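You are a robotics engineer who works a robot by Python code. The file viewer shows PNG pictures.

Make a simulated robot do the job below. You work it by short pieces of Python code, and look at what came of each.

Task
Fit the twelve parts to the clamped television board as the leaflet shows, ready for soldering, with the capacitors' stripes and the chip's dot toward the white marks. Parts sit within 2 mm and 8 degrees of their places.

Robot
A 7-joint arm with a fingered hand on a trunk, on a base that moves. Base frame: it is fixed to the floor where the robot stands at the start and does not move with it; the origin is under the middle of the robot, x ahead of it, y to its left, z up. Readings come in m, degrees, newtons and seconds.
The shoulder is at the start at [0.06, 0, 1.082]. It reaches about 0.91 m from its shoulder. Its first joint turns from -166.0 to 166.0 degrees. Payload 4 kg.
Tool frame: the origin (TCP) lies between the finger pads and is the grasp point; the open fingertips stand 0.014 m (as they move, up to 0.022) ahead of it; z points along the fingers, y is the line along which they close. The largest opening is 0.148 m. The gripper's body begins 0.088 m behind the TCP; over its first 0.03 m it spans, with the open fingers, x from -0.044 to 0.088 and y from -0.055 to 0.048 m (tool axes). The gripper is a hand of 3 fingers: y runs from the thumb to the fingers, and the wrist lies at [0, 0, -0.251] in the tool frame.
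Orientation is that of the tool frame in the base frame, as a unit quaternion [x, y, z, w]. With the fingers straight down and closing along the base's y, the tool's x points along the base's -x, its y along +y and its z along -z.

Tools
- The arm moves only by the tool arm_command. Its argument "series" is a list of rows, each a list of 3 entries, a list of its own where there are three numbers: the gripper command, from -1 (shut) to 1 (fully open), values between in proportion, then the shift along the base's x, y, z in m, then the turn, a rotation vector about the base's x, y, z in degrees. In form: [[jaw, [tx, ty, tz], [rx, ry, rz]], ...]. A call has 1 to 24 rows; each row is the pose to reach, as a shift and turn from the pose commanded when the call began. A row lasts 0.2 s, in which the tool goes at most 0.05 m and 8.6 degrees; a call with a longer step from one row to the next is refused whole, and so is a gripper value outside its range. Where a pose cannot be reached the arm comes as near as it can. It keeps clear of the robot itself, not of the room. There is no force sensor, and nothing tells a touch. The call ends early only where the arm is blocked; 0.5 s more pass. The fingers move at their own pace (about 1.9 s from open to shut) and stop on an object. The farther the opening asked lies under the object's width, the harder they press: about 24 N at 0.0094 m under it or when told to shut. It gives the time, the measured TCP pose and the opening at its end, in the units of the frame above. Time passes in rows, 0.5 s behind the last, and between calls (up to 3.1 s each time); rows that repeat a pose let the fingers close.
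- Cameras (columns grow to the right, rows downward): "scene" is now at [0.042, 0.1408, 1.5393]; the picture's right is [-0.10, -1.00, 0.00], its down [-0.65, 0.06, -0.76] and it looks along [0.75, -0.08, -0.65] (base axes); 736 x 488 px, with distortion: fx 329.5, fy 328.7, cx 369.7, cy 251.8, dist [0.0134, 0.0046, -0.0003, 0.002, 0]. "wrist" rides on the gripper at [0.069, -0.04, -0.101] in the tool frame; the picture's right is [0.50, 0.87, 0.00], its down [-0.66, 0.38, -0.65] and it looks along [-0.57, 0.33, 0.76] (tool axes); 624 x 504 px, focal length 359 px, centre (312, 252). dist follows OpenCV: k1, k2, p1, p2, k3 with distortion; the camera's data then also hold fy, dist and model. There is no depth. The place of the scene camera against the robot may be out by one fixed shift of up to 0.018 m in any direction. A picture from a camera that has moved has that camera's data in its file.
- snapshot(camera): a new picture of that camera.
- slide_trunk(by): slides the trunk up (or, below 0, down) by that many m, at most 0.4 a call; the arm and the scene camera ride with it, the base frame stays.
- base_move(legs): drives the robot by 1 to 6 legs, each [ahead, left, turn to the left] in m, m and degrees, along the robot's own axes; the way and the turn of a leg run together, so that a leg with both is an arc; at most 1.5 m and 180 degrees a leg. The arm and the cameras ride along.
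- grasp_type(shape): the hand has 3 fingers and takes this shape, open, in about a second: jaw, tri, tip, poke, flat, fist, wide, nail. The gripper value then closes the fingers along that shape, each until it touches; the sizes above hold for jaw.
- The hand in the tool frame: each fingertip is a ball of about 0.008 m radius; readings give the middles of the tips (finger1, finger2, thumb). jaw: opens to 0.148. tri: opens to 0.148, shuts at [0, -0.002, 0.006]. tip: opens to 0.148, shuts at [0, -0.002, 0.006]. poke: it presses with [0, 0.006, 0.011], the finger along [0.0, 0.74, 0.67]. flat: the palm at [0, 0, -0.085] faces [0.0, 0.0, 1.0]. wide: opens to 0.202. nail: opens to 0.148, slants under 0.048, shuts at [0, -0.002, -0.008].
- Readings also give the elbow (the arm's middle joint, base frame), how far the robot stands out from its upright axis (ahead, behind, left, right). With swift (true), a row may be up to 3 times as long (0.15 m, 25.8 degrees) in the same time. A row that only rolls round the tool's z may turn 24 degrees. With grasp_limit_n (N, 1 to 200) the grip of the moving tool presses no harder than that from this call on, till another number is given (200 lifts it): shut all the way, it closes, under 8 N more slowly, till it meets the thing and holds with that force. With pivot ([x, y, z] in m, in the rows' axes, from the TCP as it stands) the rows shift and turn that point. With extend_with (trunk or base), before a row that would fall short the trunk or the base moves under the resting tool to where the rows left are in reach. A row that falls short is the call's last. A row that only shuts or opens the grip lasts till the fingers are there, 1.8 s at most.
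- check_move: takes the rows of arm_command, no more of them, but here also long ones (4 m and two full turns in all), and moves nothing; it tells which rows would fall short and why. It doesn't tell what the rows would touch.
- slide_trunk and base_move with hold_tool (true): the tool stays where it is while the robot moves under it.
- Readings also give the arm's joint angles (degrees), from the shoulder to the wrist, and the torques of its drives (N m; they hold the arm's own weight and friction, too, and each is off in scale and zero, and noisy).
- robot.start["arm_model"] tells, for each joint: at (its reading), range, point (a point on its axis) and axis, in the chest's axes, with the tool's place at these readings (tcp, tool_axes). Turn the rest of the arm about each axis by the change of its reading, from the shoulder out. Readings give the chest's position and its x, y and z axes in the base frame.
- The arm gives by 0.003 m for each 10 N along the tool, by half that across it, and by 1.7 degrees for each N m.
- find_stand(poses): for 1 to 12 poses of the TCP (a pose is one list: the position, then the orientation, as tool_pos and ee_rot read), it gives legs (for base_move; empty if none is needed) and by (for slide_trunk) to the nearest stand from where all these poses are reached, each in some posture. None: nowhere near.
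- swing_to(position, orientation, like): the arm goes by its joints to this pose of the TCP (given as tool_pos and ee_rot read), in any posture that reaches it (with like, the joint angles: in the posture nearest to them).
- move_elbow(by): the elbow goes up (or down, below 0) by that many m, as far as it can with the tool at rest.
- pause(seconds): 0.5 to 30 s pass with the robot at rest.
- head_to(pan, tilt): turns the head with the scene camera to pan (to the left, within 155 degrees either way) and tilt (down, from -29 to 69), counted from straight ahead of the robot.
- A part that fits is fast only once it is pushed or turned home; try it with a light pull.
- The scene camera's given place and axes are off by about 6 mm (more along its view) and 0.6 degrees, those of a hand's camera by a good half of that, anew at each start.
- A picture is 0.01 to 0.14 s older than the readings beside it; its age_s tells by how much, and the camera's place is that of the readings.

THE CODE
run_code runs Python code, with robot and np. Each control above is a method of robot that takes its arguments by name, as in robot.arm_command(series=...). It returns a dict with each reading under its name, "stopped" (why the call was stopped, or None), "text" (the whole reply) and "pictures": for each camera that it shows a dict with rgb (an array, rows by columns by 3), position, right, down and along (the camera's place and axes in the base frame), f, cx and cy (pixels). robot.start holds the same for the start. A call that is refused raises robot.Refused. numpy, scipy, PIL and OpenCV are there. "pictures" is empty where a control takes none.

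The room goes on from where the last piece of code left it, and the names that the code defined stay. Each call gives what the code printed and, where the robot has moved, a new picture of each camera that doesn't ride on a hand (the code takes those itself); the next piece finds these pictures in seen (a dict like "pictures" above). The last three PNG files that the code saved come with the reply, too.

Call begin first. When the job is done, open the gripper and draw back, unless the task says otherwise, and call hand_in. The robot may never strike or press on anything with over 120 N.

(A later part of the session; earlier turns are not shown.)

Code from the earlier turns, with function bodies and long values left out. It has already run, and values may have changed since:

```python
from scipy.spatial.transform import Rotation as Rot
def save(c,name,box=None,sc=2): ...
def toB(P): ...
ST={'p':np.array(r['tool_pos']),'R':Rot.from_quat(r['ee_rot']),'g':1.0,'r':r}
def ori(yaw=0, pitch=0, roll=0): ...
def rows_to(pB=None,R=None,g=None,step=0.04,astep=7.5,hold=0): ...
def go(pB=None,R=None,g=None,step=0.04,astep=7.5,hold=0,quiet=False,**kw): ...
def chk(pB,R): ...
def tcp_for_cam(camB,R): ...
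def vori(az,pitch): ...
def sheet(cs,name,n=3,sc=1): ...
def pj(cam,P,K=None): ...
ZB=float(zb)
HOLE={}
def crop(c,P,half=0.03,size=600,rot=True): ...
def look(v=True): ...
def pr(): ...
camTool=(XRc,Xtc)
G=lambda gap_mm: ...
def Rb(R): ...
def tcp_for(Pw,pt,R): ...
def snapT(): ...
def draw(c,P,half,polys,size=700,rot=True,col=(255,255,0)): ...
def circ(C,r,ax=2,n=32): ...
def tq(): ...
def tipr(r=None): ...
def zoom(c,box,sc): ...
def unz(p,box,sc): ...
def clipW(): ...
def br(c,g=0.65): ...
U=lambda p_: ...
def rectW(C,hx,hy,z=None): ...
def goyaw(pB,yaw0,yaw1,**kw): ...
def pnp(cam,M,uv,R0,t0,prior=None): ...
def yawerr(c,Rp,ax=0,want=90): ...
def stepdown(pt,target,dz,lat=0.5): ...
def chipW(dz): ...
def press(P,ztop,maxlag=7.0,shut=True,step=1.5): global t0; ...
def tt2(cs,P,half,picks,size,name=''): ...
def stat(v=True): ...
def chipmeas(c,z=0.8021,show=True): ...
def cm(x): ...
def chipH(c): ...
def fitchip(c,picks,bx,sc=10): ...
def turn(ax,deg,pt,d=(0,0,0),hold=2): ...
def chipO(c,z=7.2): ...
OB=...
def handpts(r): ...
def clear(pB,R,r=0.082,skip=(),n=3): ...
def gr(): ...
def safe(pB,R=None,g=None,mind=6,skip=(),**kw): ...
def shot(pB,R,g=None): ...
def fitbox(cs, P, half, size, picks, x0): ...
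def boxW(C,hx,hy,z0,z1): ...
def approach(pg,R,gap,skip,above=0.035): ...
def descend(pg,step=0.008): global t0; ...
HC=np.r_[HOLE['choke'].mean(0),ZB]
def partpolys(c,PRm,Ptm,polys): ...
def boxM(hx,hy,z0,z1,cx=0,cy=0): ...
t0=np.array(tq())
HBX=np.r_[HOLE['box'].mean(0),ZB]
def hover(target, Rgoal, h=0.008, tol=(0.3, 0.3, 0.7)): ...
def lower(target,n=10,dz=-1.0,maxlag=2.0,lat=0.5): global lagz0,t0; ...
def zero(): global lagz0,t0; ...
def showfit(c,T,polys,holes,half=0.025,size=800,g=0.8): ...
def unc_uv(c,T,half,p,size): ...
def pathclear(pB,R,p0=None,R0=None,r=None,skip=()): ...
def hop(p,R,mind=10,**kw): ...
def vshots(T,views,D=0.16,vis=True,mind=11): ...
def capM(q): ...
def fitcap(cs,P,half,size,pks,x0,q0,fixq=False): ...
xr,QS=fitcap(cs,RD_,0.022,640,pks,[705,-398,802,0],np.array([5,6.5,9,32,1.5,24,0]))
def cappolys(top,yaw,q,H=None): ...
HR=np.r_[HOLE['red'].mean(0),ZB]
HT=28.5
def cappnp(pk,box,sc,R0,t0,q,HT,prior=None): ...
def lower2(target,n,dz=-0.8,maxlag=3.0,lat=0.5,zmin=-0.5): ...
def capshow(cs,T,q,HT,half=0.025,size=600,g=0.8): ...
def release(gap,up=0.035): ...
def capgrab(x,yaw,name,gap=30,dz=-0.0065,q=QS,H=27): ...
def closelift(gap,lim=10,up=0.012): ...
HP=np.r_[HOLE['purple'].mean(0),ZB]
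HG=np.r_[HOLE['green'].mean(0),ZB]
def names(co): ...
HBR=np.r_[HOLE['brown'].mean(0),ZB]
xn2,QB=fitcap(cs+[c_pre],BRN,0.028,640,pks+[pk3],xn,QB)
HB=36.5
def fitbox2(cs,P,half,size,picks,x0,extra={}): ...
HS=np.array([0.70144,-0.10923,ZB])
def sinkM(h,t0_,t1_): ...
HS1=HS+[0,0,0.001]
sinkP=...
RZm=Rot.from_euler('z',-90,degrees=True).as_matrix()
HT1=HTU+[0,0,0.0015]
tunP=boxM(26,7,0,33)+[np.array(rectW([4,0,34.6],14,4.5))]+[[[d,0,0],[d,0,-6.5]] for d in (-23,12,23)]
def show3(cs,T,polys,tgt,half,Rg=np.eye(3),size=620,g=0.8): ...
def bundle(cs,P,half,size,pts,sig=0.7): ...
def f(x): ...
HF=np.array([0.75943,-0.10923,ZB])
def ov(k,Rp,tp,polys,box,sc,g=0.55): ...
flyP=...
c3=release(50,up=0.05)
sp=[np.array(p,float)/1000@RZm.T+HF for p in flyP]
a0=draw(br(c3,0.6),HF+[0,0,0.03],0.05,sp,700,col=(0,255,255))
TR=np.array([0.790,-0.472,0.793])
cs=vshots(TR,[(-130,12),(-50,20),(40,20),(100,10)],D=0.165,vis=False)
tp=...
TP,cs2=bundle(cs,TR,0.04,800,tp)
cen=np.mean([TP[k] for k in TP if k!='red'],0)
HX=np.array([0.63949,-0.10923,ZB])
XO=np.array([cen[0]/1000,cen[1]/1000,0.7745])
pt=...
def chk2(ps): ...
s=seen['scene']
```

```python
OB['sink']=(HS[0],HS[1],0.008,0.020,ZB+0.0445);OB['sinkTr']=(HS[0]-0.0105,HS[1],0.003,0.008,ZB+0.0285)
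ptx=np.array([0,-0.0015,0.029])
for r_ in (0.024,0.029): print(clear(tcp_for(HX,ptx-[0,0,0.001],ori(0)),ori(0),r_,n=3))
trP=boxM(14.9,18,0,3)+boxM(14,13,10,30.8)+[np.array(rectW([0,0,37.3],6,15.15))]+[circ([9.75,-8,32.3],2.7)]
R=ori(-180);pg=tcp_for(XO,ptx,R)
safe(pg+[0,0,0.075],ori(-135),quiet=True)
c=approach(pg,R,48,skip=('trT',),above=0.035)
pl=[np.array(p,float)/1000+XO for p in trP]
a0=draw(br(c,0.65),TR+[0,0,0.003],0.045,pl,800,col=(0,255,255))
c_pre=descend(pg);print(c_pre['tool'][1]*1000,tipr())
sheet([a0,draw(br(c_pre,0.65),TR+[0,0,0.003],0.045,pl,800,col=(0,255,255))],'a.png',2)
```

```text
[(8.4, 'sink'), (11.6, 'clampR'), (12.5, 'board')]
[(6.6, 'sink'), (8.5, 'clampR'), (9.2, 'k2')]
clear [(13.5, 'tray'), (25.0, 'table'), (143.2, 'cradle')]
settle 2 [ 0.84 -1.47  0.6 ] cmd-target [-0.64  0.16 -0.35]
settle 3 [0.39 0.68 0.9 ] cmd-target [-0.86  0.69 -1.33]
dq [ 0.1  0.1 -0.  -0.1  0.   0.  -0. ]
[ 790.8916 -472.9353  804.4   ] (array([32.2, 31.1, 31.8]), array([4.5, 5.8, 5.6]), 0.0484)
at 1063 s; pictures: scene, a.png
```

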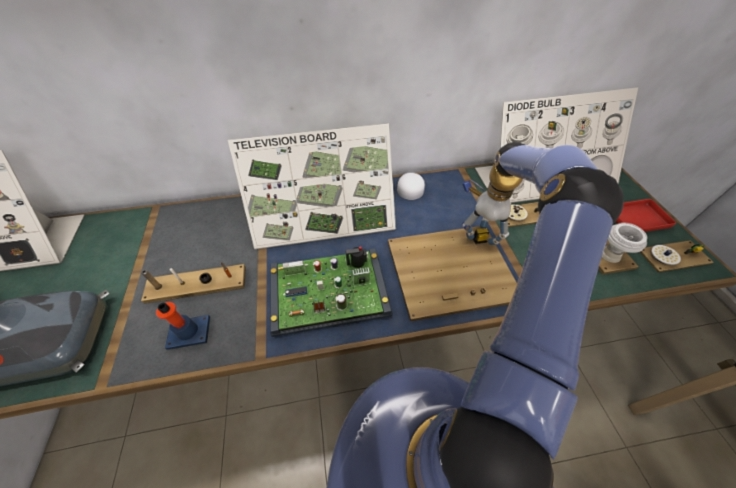

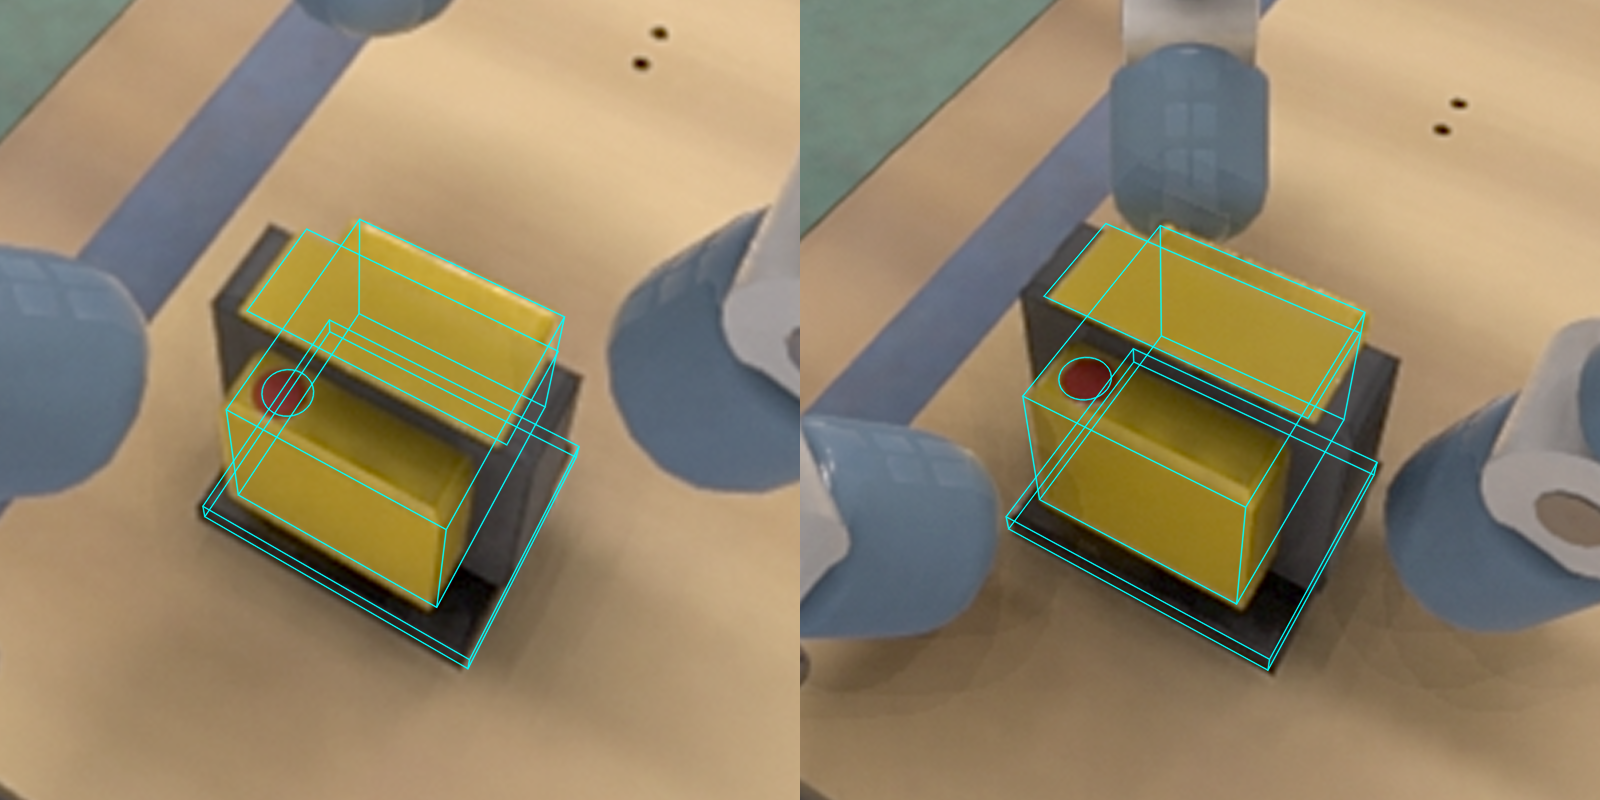

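```python
go(g=G(26),hold=12,quiet=True,grasp_limit_n=10)
c1=snapT();print(np.array(ST['r']['fingertips'])*1000,(np.array(tq())-t0).round(1),ST['r']['finger_gap'])
go(toB(ST['p'])+[0,0,0.004],step=0.002,hold=2,quiet=True)
c2=snapT();print(np.array(ST['r']['fingertips'])*1000,(np.array(tq())-t0).round(1))
go(toB(ST['p'])+[0,0,0.007],step=0.002,hold=3,quiet=True)
c3=snapT();print(np.array(ST['r']['fingertips'])*1000,(np.array(tq())-t0).round(1))
box=(220,110,400,290)
sheet([zoom(br(k,0.65),box,3.5) for k in (c1,c2,c3)],'a.png',3)
```

```text
[[ 19.1  11.2   3.9]
 [-18.6  11.5   4.7]
 [  0.3 -24.2   5. ]] [ 0.7 -0.3 -0.6 -0.8 -0.5 -0.2 -0. ] 0.0365
[[ 19.8  10.7   4.8]
 [-18.6  11.5   4.7]
 [  0.3 -24.2   5. ]] [ 0.6 -0.3 -0.5 -1.  -0.4 -0.1 -0. ]
[[ 20.5  12.2   4.7]
 [-18.7  11.4   5.4]
 [ -0.2 -23.    5.1]] [ 0.1 -0.   0.  -0.4  0.   0.1 -0. ]
at 1069 s; pictures: scene, a.png
```

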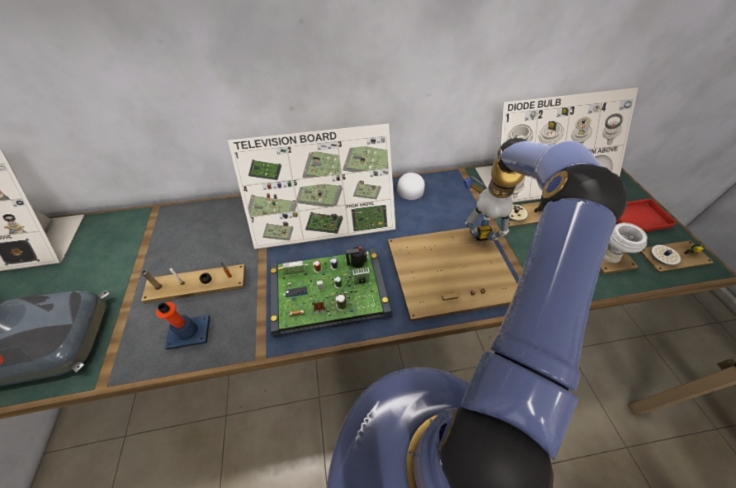

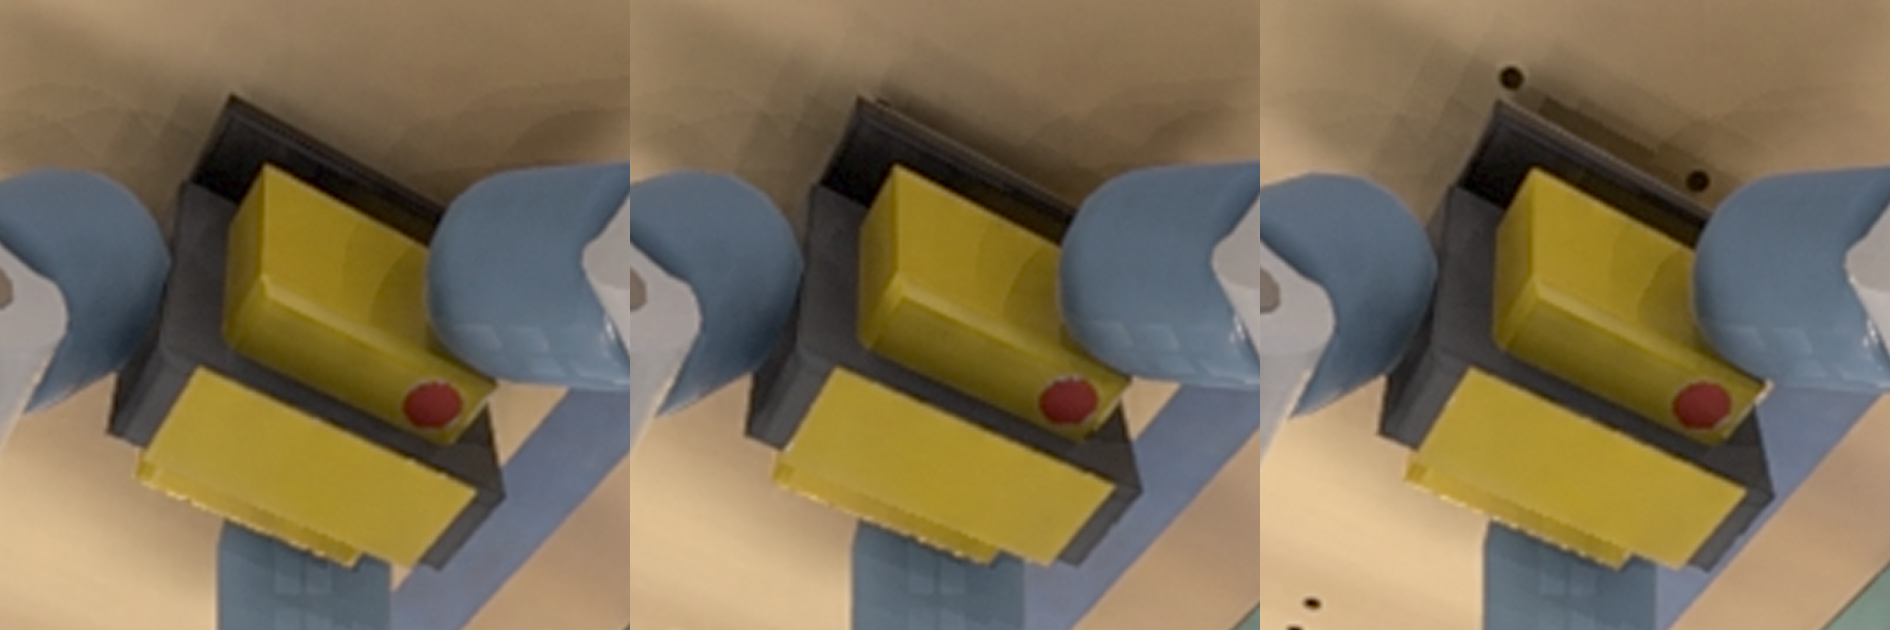

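```python
del OB['trT']
go(toB(ST['p'])+[0,0,0.075],step=0.012,quiet=True)
safe(np.array([0.70,-0.36,0.90]),ori(-90),quiet=True,step=0.02,astep=5)
safe(np.array([0.64,-0.22,0.90]),ori(0),quiet=True,step=0.02,astep=5)
safe(tcp_for(HX+[-0.005,0,0.075],ptx,ori(0)),quiet=True,step=0.02)
safe(tcp_for(HX+[0,0,0.024],ptx,ori(0)),quiet=True,step=0.012,hold=2)
c=look();print(np.array(ST['r']['fingertips'])*1000)
box=(240,125,380,285)
sheet([zoom(br(c_pre,0.65),box,6.8),zoom(br(c,0.7),box,6.8)],'a.png',2)
```

```text
loc n 267 med 0.09 tool [ 639.58 -108.2   843.83] vs read [-0.18  0.91 -0.77] vs cmd [ 0.09 -0.47  0.47] [0.19 0.26 0.27]
[[ 20.6  12.6   4.2]
 [-18.7  11.3   5.3]
 [  0.7 -23.    4.9]]
at 1082 s; pictures: scene, a.png
```

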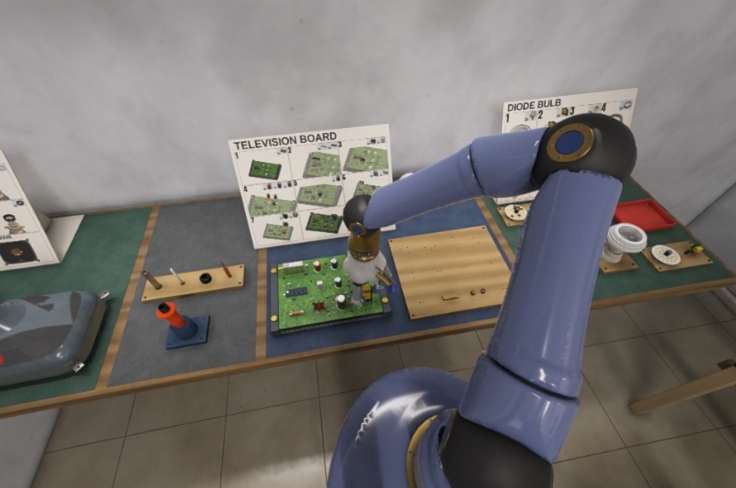

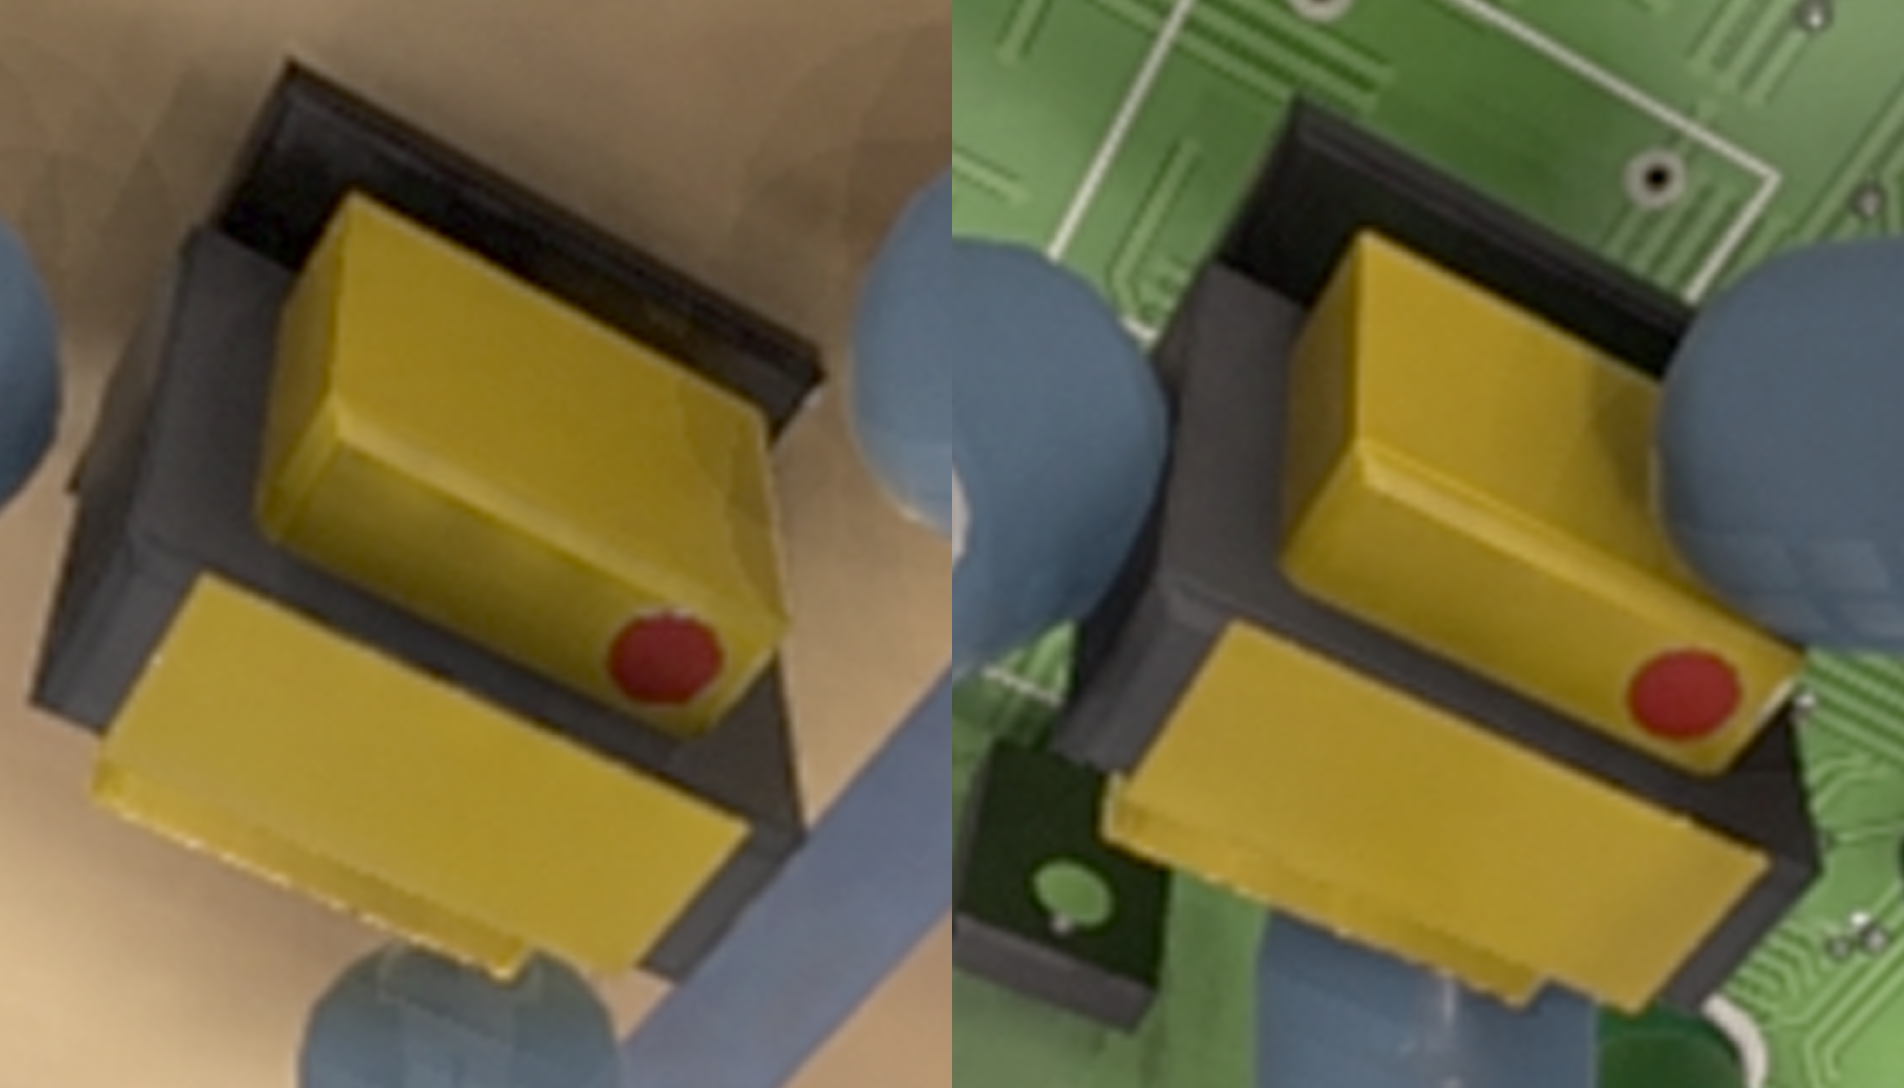

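```python
R0x=Rb(ori(-180)).T
Mx=np.array([(14.9,18,0),(14,13,10),(14,13,30.8),(6,15.15,37.3),(6,-15.15,37.3),(-6,-15.15,37.3),(9.75,-8,32.35),(14,-13,30.8),(-14,13,30.8),(-14,-13,30.8),(-6,15.15,37.3)])
pre=unz([(291,57),(353,190),(331,402),(203,572),(752,826),(624,980),(666,658),(791,631),(90,797),(510,985),(103,742)],box,6.8)
now=unz([(346,88),(412,230),(402,440),(280,620),(817,858),(684,1014),(733,694),(856,660),(150,830),(570,1008),(173,788)],box,6.8)
A=pnp(camTool,Mx,pre,R0x,np.array([0,0,0.029]))
print('reading',c_pre['tool'][0].T@(XO-c_pre['tool'][1])*1000)
PR,Pt=pnp(camTool,Mx,now,R0x,np.array([0,0,0.029]))
print((pj(camTool,Mx/1000@PR.T+Pt)-now).round(1))
RZ2=Rot.from_euler('z',180,degrees=True).as_matrix()
c=hover(HX,RZ2,h=0.0085,tol=(.25,.25,.7));zero()
pins=[[[a,b,0],[a,b,-5]] for a,b in [(-12,6),(12,13),(12,-13)]]
showfit(c,HX+[0,0,0.02],trP+pins,HOLE['trafo'],half=0.04,size=900)
```

```text
pos [ 0.08 -1.48 29.05] rot [-0.4 -0.2  0.1] res 1.45 sd [0.2 0.2 0.2] [0.14 0.11 0.18]
reading [-0.4582 -0.7749 29.9001]
pos [ 0.34  1.74 28.38] rot [ 0.6 -0.   0.2] res 0.77 sd [0.2 0.2 0.2] [0.14 0.12 0.18]
[[-0.2  0.5]
 [ 0.2 -0.1]
 [ 0.5 -0.7]
 [-0.1 -0.1]
 [-0.2  0.8]
 [ 0.2 -0.5]
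 [-0.3  0.3]
 [ 0.4 -0.2]
 [ 0.3  0.1]
 [-0.1 -0.6]
 [-0.7  0.7]]
rot fix [ 0.42 -0.25 -0.12]
servo 3 err [-0.17  0.11  0.44] ok True tq [0.67, -9.99, 5.98, -3.06, 0.01, 0.14, -0.01] gap 0.0348
rot left [-0.49 -0.25 -0.37]
lag0 1.75
at 1085 s; pictures: scene, a.png
```

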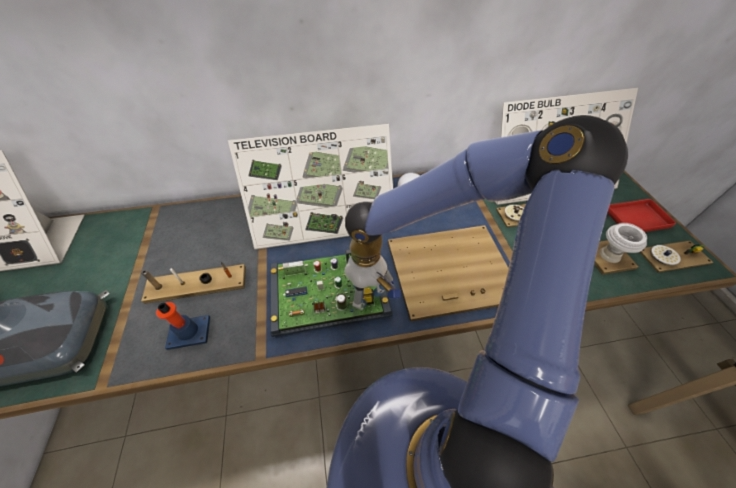

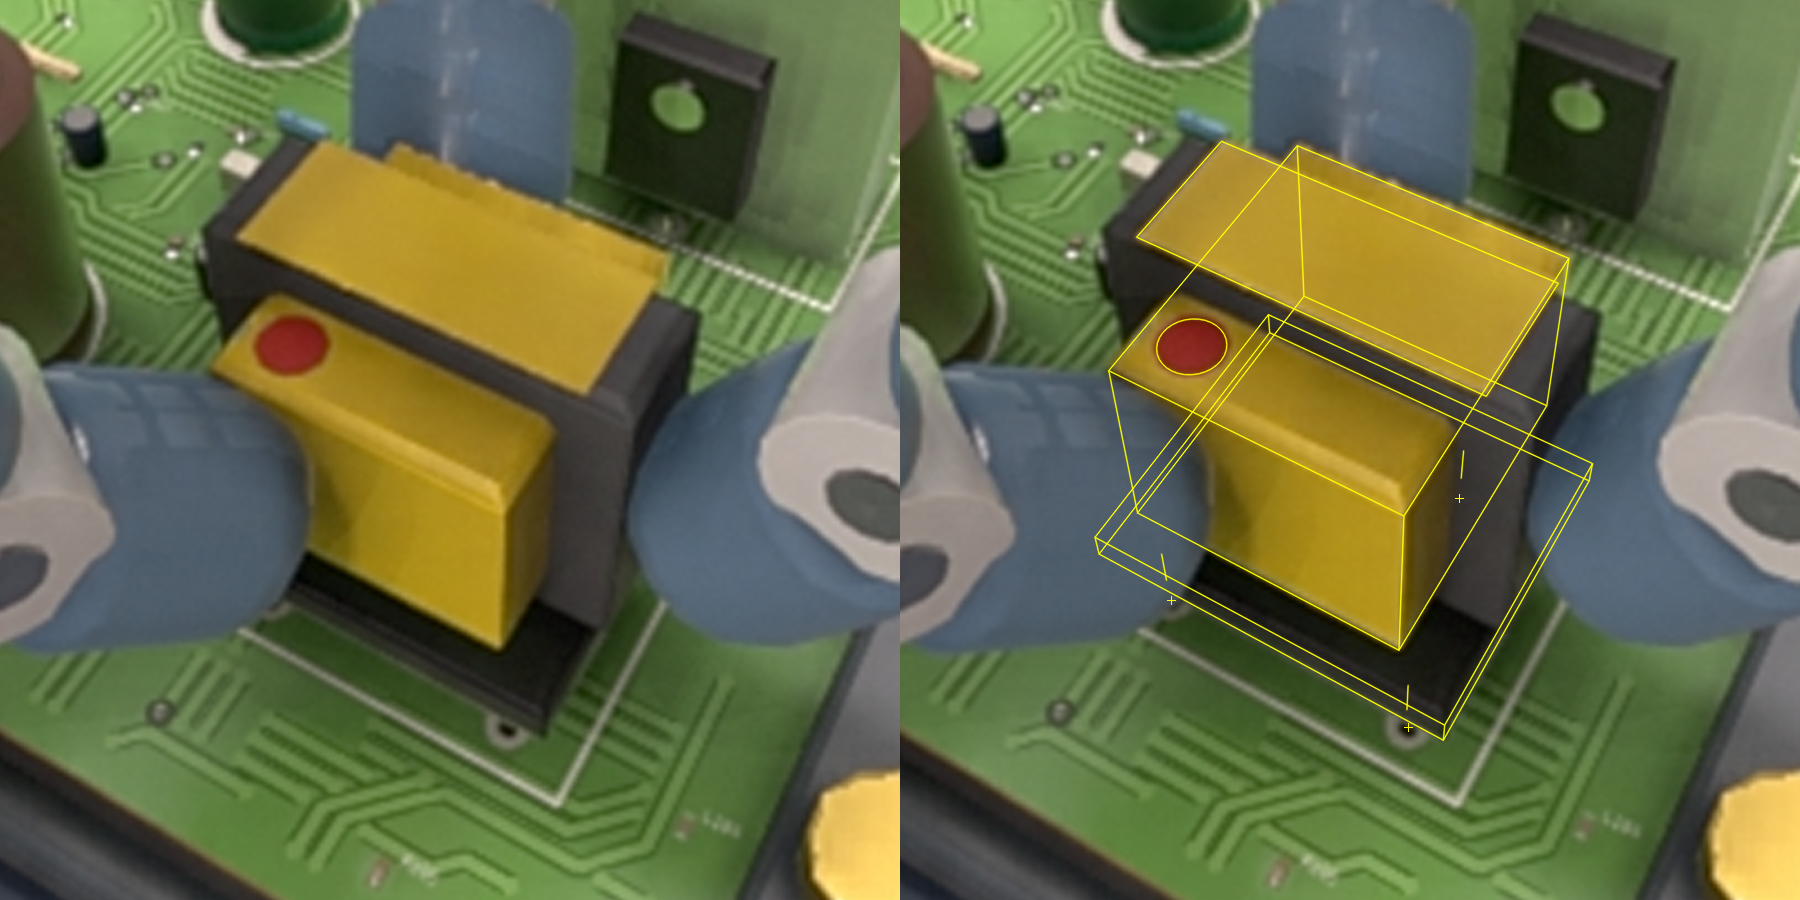

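```python
LOG=[c]
c=lower2(HX,16,maxlag=3.3,zmin=-1.5)
show3([LOG[-6],LOG[-3],LOG[-1]],HX+[0,0,0.02],trP,HX,0.04,RZ2,g=0.7)
```

```text
part [-0.59  0.29  7.9 ] lag [-1.3  0.6  1.5] dq [-0.3  0.5 -0.3  0.  -0.   0. ] (array([24.1, 21.8, 23. ]), array([4.2, 5.3, 4.9]), 0.0348)
part [-0.36  0.26  7.34] lag [-1.4  0.7  1.7] dq [-0.2  0.4 -0.2  0.1 -0.1 -0.1] (array([24.1, 21.8, 23. ]), array([4.2, 5.3, 4.9]), 0.0348)
part [0.99 0.13 6.8 ] lag [-0.2  0.7  2. ] dq [-0.2  0.1 -0.1  0.5 -0.  -0.1] (array([24.1, 21.8, 23. ]), array([4.2, 5.3, 4.9]), 0.0348)
part [-0.1   0.33  5.31] lag [-0.8  1.   1.3] dq [-0.1 -0.   0.   0.3 -0.  -0.1] (array([24.1, 21.8, 23. ]), array([4.2, 5.3, 4.9]), 0.0348)
part [0.01 0.32 4.85] lag [-0.8  1.1  1.6] dq [-0.1  0.2 -0.1  0.2  0.  -0.1] (array([24.1, 21.8, 23. ]), array([4.2, 5.3, 4.9]), 0.0348)
part [-0.06 -0.53  4.39] lag [-0.8  0.4  2. ] dq [-0.   0.1 -0.3  0.3 -0.1  0. ] (array([24.1, 21.8, 23. ]), array([4.2, 5.3, 4.9]), 0.0348)
part [ 0.06 -0.43  3.64] lag [-0.7  0.3  2. ] dq [-0.2  0.1 -0.2  0.3 -0.   0. ] (array([24.1, 21.8, 23. ]), array([4.2, 5.3, 4.9]), 0.0349)
part [ 0.22 -0.21  2.83] lag [-0.6  0.3  2. ] dq [ 0.   0.2 -0.2  0.3 -0.   0. ] (array([24.1, 21.8, 23. ]), array([4.2, 5.3, 4.9]), 0.0355)
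part [ 0.49 -0.28  1.82] lag [-0.2  0.1  1.8] dq [-0.1  0.1 -0.1  0.4 -0.  -0.1] (array([24.1, 21.8, 23. ]), array([4.2, 5.3, 4.9]), 0.0348)
part [0.12 0.49 1.13] lag [-0.3  0.7  1.9] dq [-0.   0.2 -0.1  0.4 -0.  -0.1] (array([23.6, 22.9, 23. ]), array([4.6, 4. , 4.9]), 0.0357)
part [0.15 0.09 0.43] lag [-0.2  0.6  2. ] dq [-0.6  0.4 -0.1  0.9  0.1 -0.4] (array([23.1, 23.1, 23. ]), array([4. , 5.3, 4.9]), 0.0349)
part [-0.16  0.18  0.22] lag [-0.5  0.7  2.6] dq [-0.6  1.1 -0.7  1.8  0.5 -0.2] (array([23.1, 23.1, 23. ]), array([4. , 5.3, 4.9]), 0.0355)
part [-0.03  0.17  0.08] lag [-0.4  0.8  3.3] dq [-0.2  1.1 -0.8  1.2  0.2 -0.1] (array([23.1, 22.1, 23. ]), array([4. , 3.4, 4.9]), 0.036)
part [ 0.06 -0.21 -0.26] lag [-0.4  0.4  3.7] dq [ 0.2  1.8 -1.6  1.6 -0.1 -0.2] (array([23.1, 22.1, 23. ]), array([4. , 3.4, 4.9]), 0.0361)
part [ 0.11 -0.37 -0.54] lag [-0.3  0.1  4.2] dq [-0.1  1.9 -2.4  1.7  0.   0.1] (array([23.1, 22.1, 20.9]), array([4. , 3.4, 5.2]), 0.0357)
part [ 0.1  -0.11 -1.  ] lag [-0.3  0.1  4.6] dq [-0.5  3.  -2.2  2.1  0.1 -0.5] (array([23.1, 22.1, 22.7]), array([4. , 3.4, 5. ]), 0.0366)
at 1098 s; pictures: scene, a.png
```

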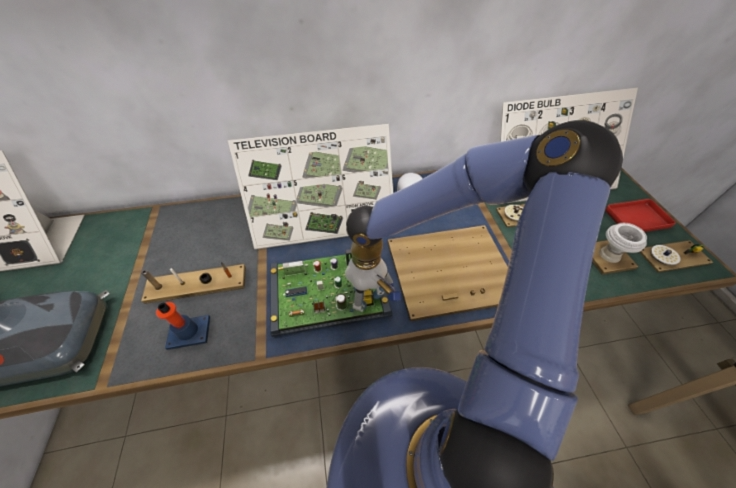

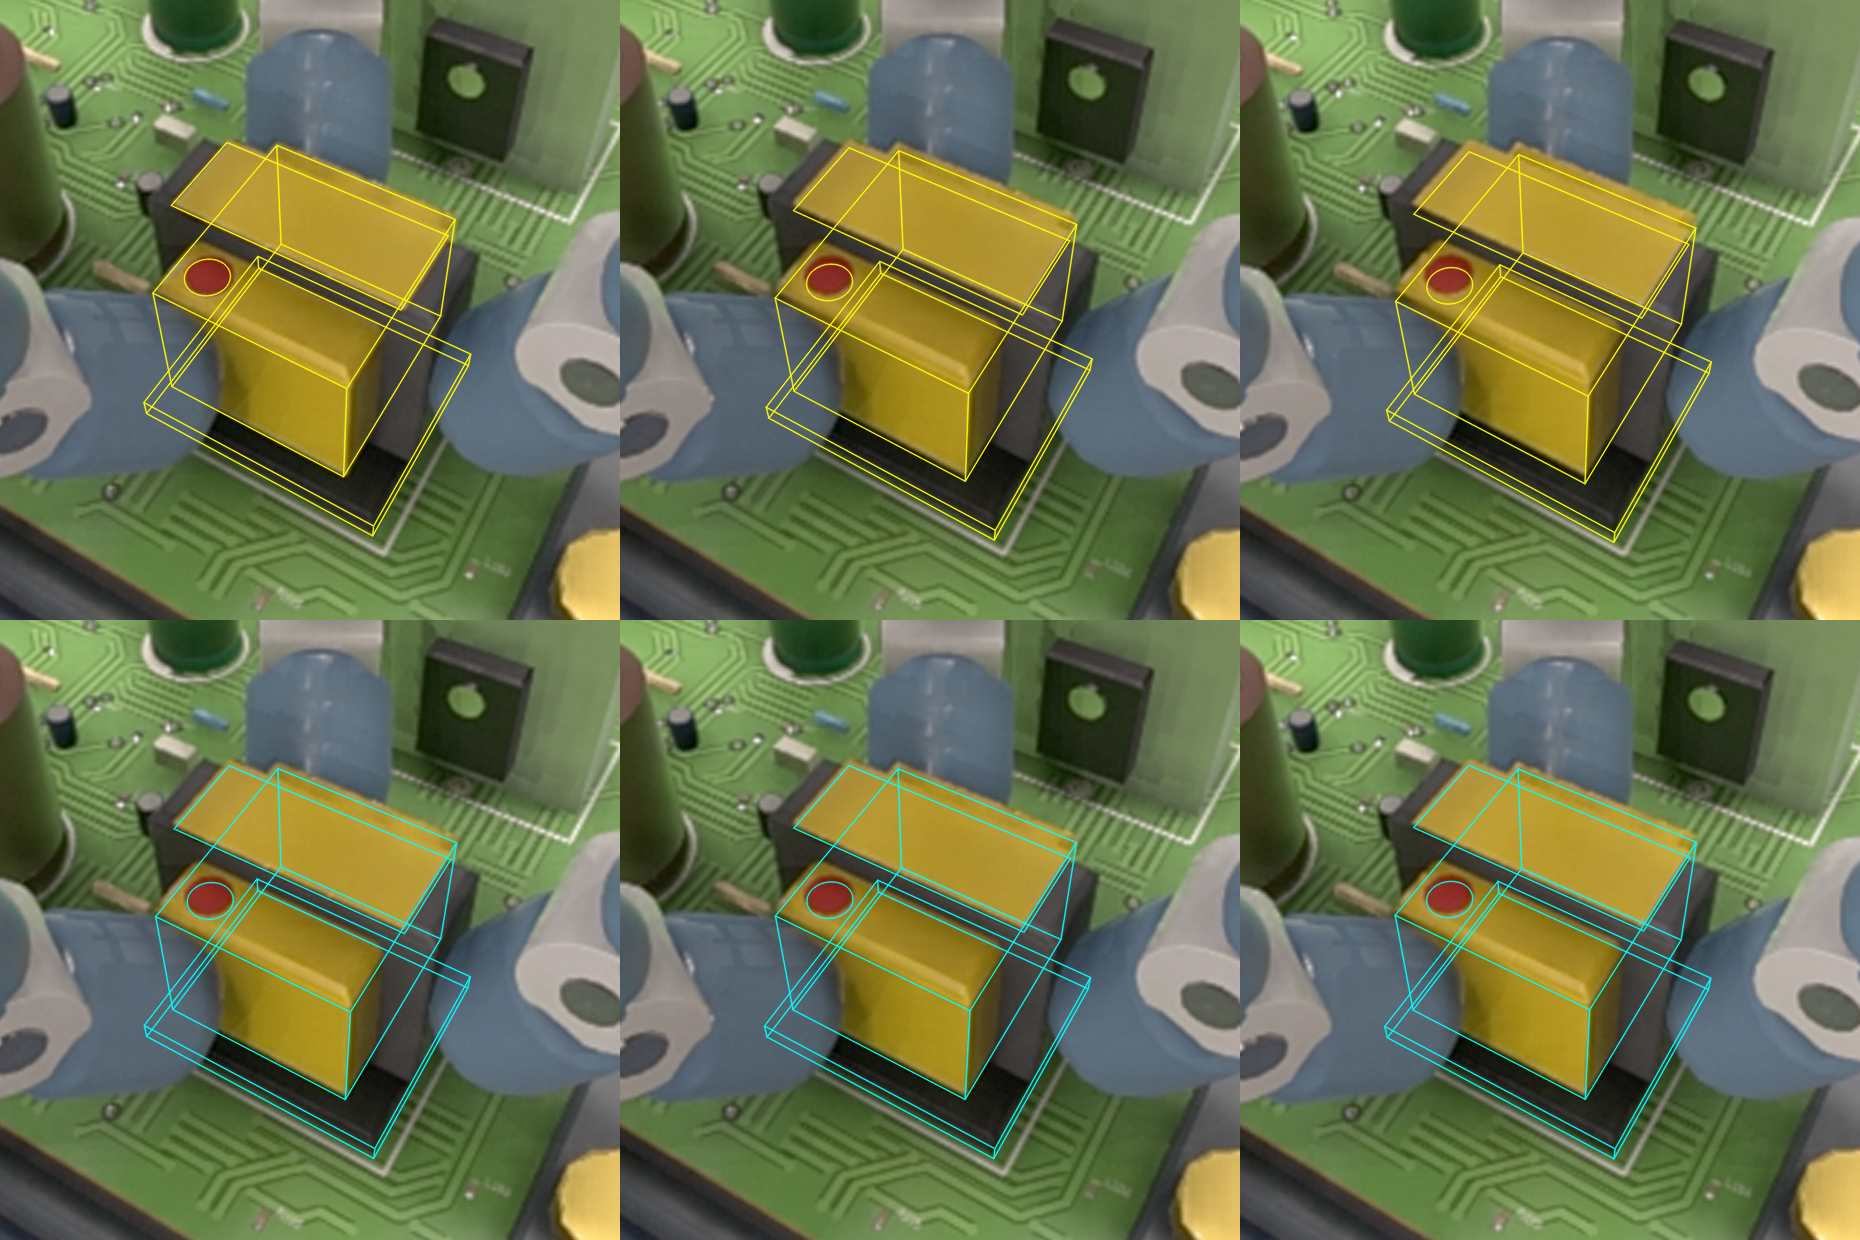

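```python
print(clear(toB(ST['p'])+[0,0,0.003],ST['R'],0.0295))
c3=release(43,up=0.04)
OB['trafo']=(HX[0],HX[1],0.015,0.018,ZB+0.0382)
sp=[np.array(p,float)/1000@RZ2.T+HX for p in trP]
a0=draw(br(c3,0.7),HX+[0,0,0.02],0.04,sp,700,col=(0,255,255))
print(clear(HX+[0,0,0.038+0.015],ori(-30),0.008,('trafo',)))
hop(HX+[0,0,0.075],ori(-90))
c4=press(HX+[0.002,0,0],ZB+0.038,maxlag=6,step=1.5)
go(toB(ST['p'])+[0,0,0.02],g=G(55),hold=4,quiet=True)
c5=look()
sheet([a0,draw(br(c5,0.7),HX+[0,0,0.02],0.04,sp,700,col=(0,255,255))],'a.png',2)
```

```text
[(4.4, 'clampR'), (4.8, 'sink'), (4.9, 'k2')]
loc n 280 med 0.11 tool [ 639.34 -111.02  856.22] vs read [-0.48 -0.52 -0.38] vs cmd [-0.65  0.44  1.46] [-0.17 -0.15 -0.05]
[(30.7, 'sink'), (31.1, 'brown'), (34.8, 'sinkTr')]
servo 2 err [-0.72 -0.17  0.17] ok True tq [0.65, -9.49, 4.15, -3.52, 0.03, 0.1, 0.02] gap 0.0
tipz 828.63 xy [-0.4 -0.1] lag -0.4 dq2 0.0 True
tipz 828.3 xy [-0.5 -0.1] lag 0.8 dq2 0.5 True
tipz 828.19 xy [-0.6 -0.1] lag 2.2 dq2 1.5 True
tipz 828.12 xy [-0.6 -0. ] lag 3.6 dq2 2.0 True
tipz 828.01 xy [-0.7  0.1] lag 5.0 dq2 3.4 True
tipz 827.97 xy [-0.7  0. ] lag 6.4 dq2 4.1 True
loc n 285 med 0.11 tool [ 641.   -109.78  875.46] vs read [-0.44 -0.02  0.06] vs cmd [-0.03 -1.18  1.64] [-0.07 -0.08  0.16]
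at 1115 s; pictures: scene, a.png
```

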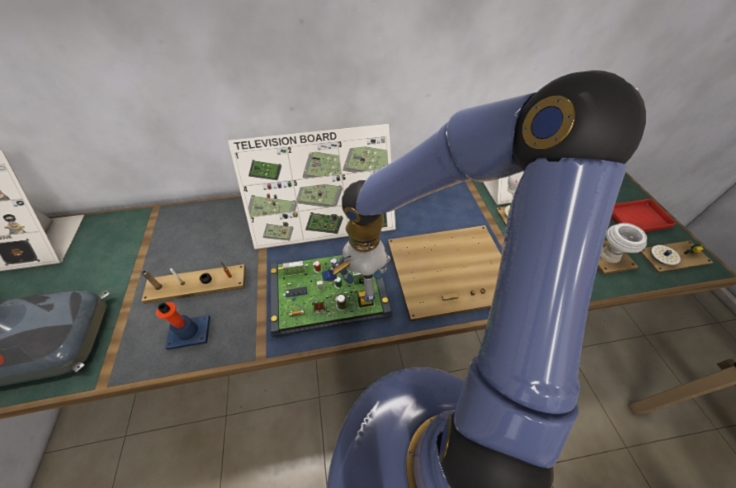

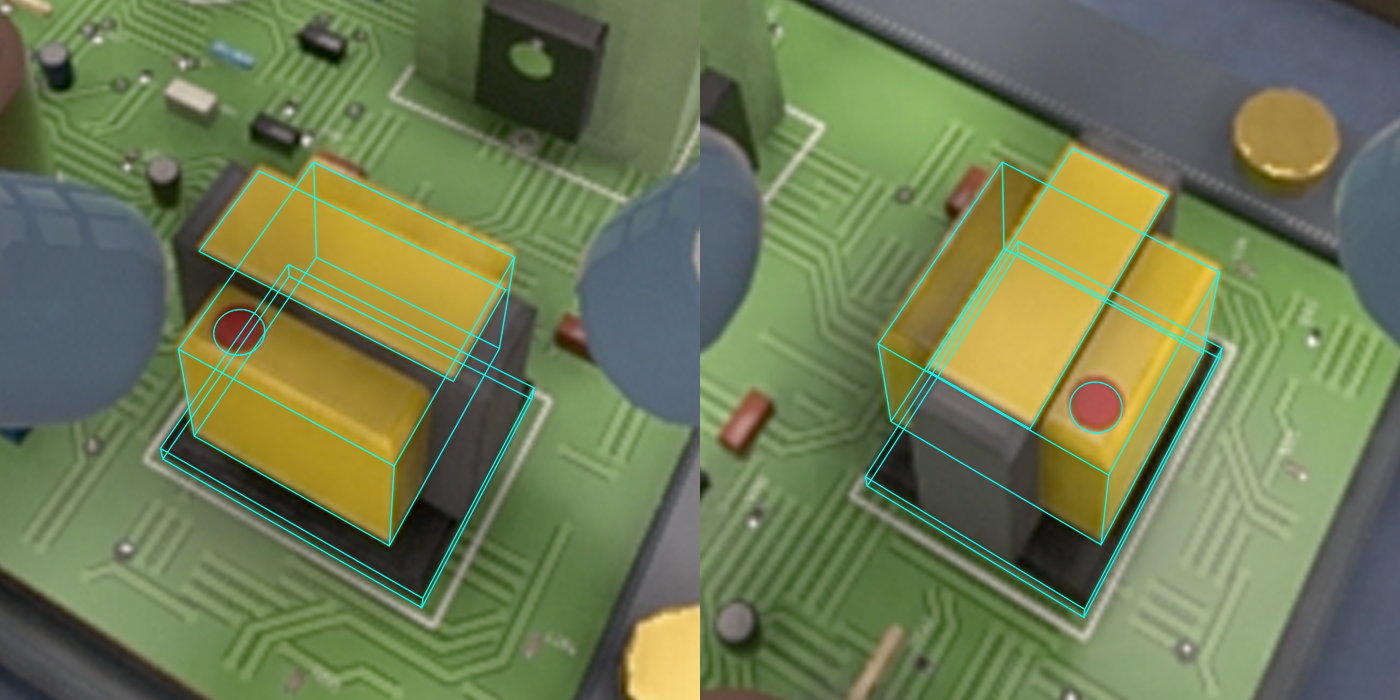

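```python
go(toB(ST['p'])+[0,0,0.05],g=G(110),step=0.02,hold=2,quiet=True)
BC=np.array([0.6985,-0.0213,ZB])
R=vori(0,-22)
p=tcp_for_cam(BC+[-0.03,0,0.285],R);print(p,clear(p,R,gr()),chk(p,R)[:120])
R1=vori(0,10);p1=tcp_for_cam(np.array([0.70,-0.16,0.95]),R1);print(p1,clear(p1,R1,gr()))
safe(p,R,hold=2,quiet=True,mind=15);ca=look()
save(np.rot90(br(ca,0.85)['rgb'],2),'a.png',sc=2.6)
```

```text
[ 0.7046 -0.0212  0.9518] [(84.9, 'fly'), (94.4, 'red'), (95.1, 'purple')] every row is in reach
fingertips at the last pose, as now bent (base frame): [[0.581, 0.342, 0.959], [0.684, 0.333, 0.92
[ 0.7961 -0.1599  0.8644] [(-4.8, 'fly'), (50.4, 'sink'), (51.0, 'purple')]
loc n 819 med 0.1 tool [704.47 -22.16 951.84] vs read [-1.55 -0.73  0.24] vs cmd [-0.15 -1.    0.01] [ 0.23  0.18 -0.09]
at 1119 s; pictures: scene, a.png
```

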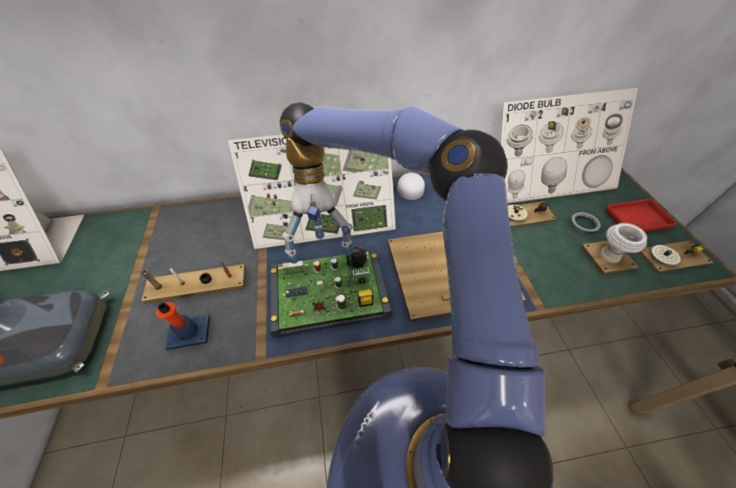

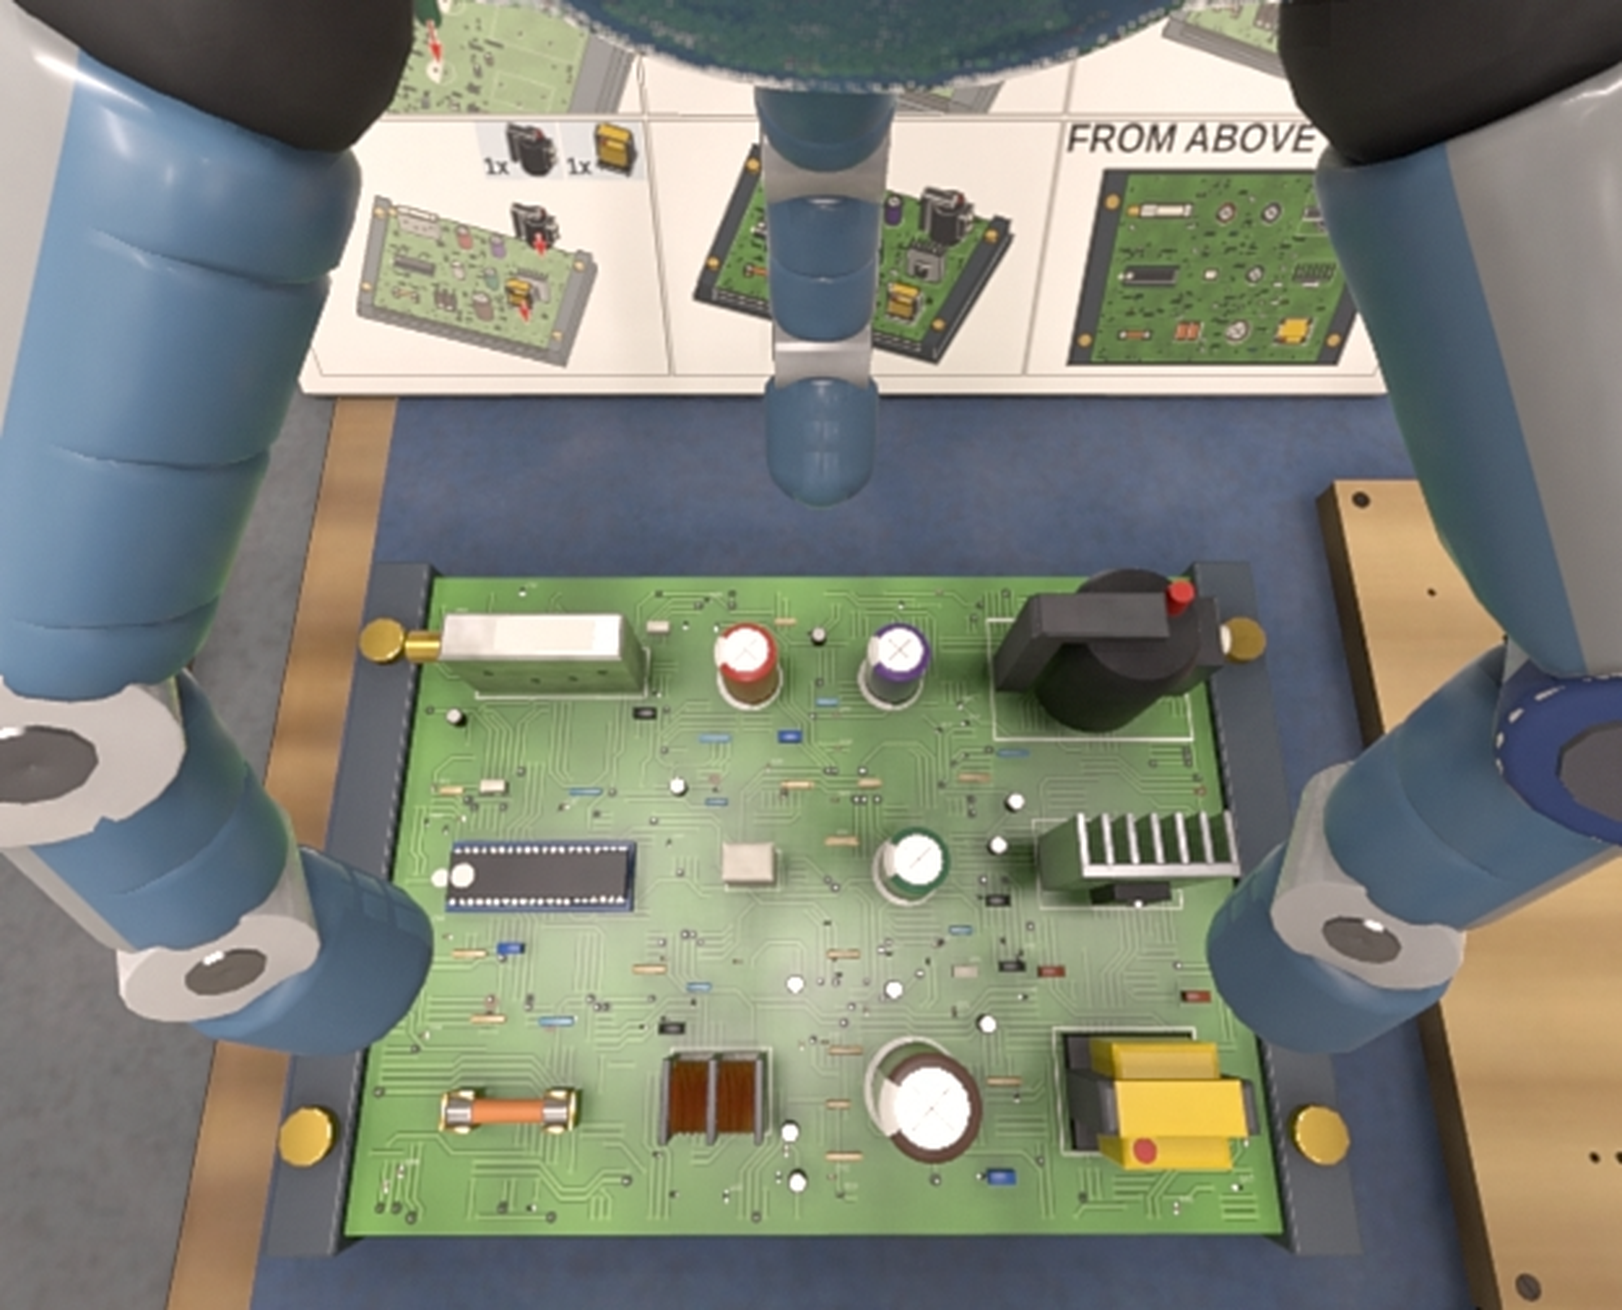

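```python
go(g=G(70),hold=2,quiet=True)
TL=np.array([0.90,-0.19,0.81])
cl=vshots(TL,[(0,22)],D=0.19,vis=False,mind=25)[0]
save(crop(br(cl,0.8),TL,0.06,1100)[0],'b.png',sc=1)
models=[]
for Hh in (HR,HP,HG): models+=cappolys(Hh*1000+[0,0,HT],0,QS)[:5]
models+=cappolys(HBR*1000+[0,0,HB],0,QB)[:5]
models+=boxW(HC,0.010,0.0125,ZB,ZB+0.024)+boxW(HBX,0.005,0.007,ZB+0.0015,ZB+0.0247)
models+=[np.array(p,float)/1000+HS1 for p in sinkP[:6]]+[np.array(p,float)/1000@RZm.T+HT1 for p in tunP[:7]]
models+=[np.array(p,float)/1000@RZm.T+HF for p in flyP]+[np.array(p,float)/1000@RZ2.T+HX+[0,0,0.0005] for p in trP[6:]]
views=[]
for T_,az,pi in [(np.array([0.70,-0.075,0.805]),10,15),(np.array([0.70,-0.075,0.805]),-70,15),(np.array([0.69,0.04,0.80]),20,18)]:
    views.append((T_,vshots(T_,[(az,pi)],D=0.22,mind=25)[0]))
sheet([draw(br(k,0.75),T_,0.095,models,1000,col=(255,0,255)) for T_,k in views[:2]],'a.png',2)
T_,k=views[2];save(draw(br(k,0.75),T_,0.09,models,1200,col=(255,0,255)),'c.png',sc=1)
```

```text
loc n 325 med 0.12 tool [660.29 -81.45 896.86] vs read [-0.04  0.39  0.96] vs cmd [-2.04  0.05  0.25] [ 0.18 -0.06 -0.05]
loc n 389 med 0.11 tool [688.3  -39.5  897.42] vs read [ 0.18 -0.91  0.22] vs cmd [ 1.24 -0.48  0.8 ] [ 0.11  0.16 -0.11]
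loc n 408 med 0.11 tool [648.51  25.34 890.44] vs read [-0.96  0.17 -0.86] vs cmd [-1.06 -0.1   0.96] [-0.05  0.14  0.3 ]
at 1130 s; pictures: scene, b.png, a.png, c.png
```

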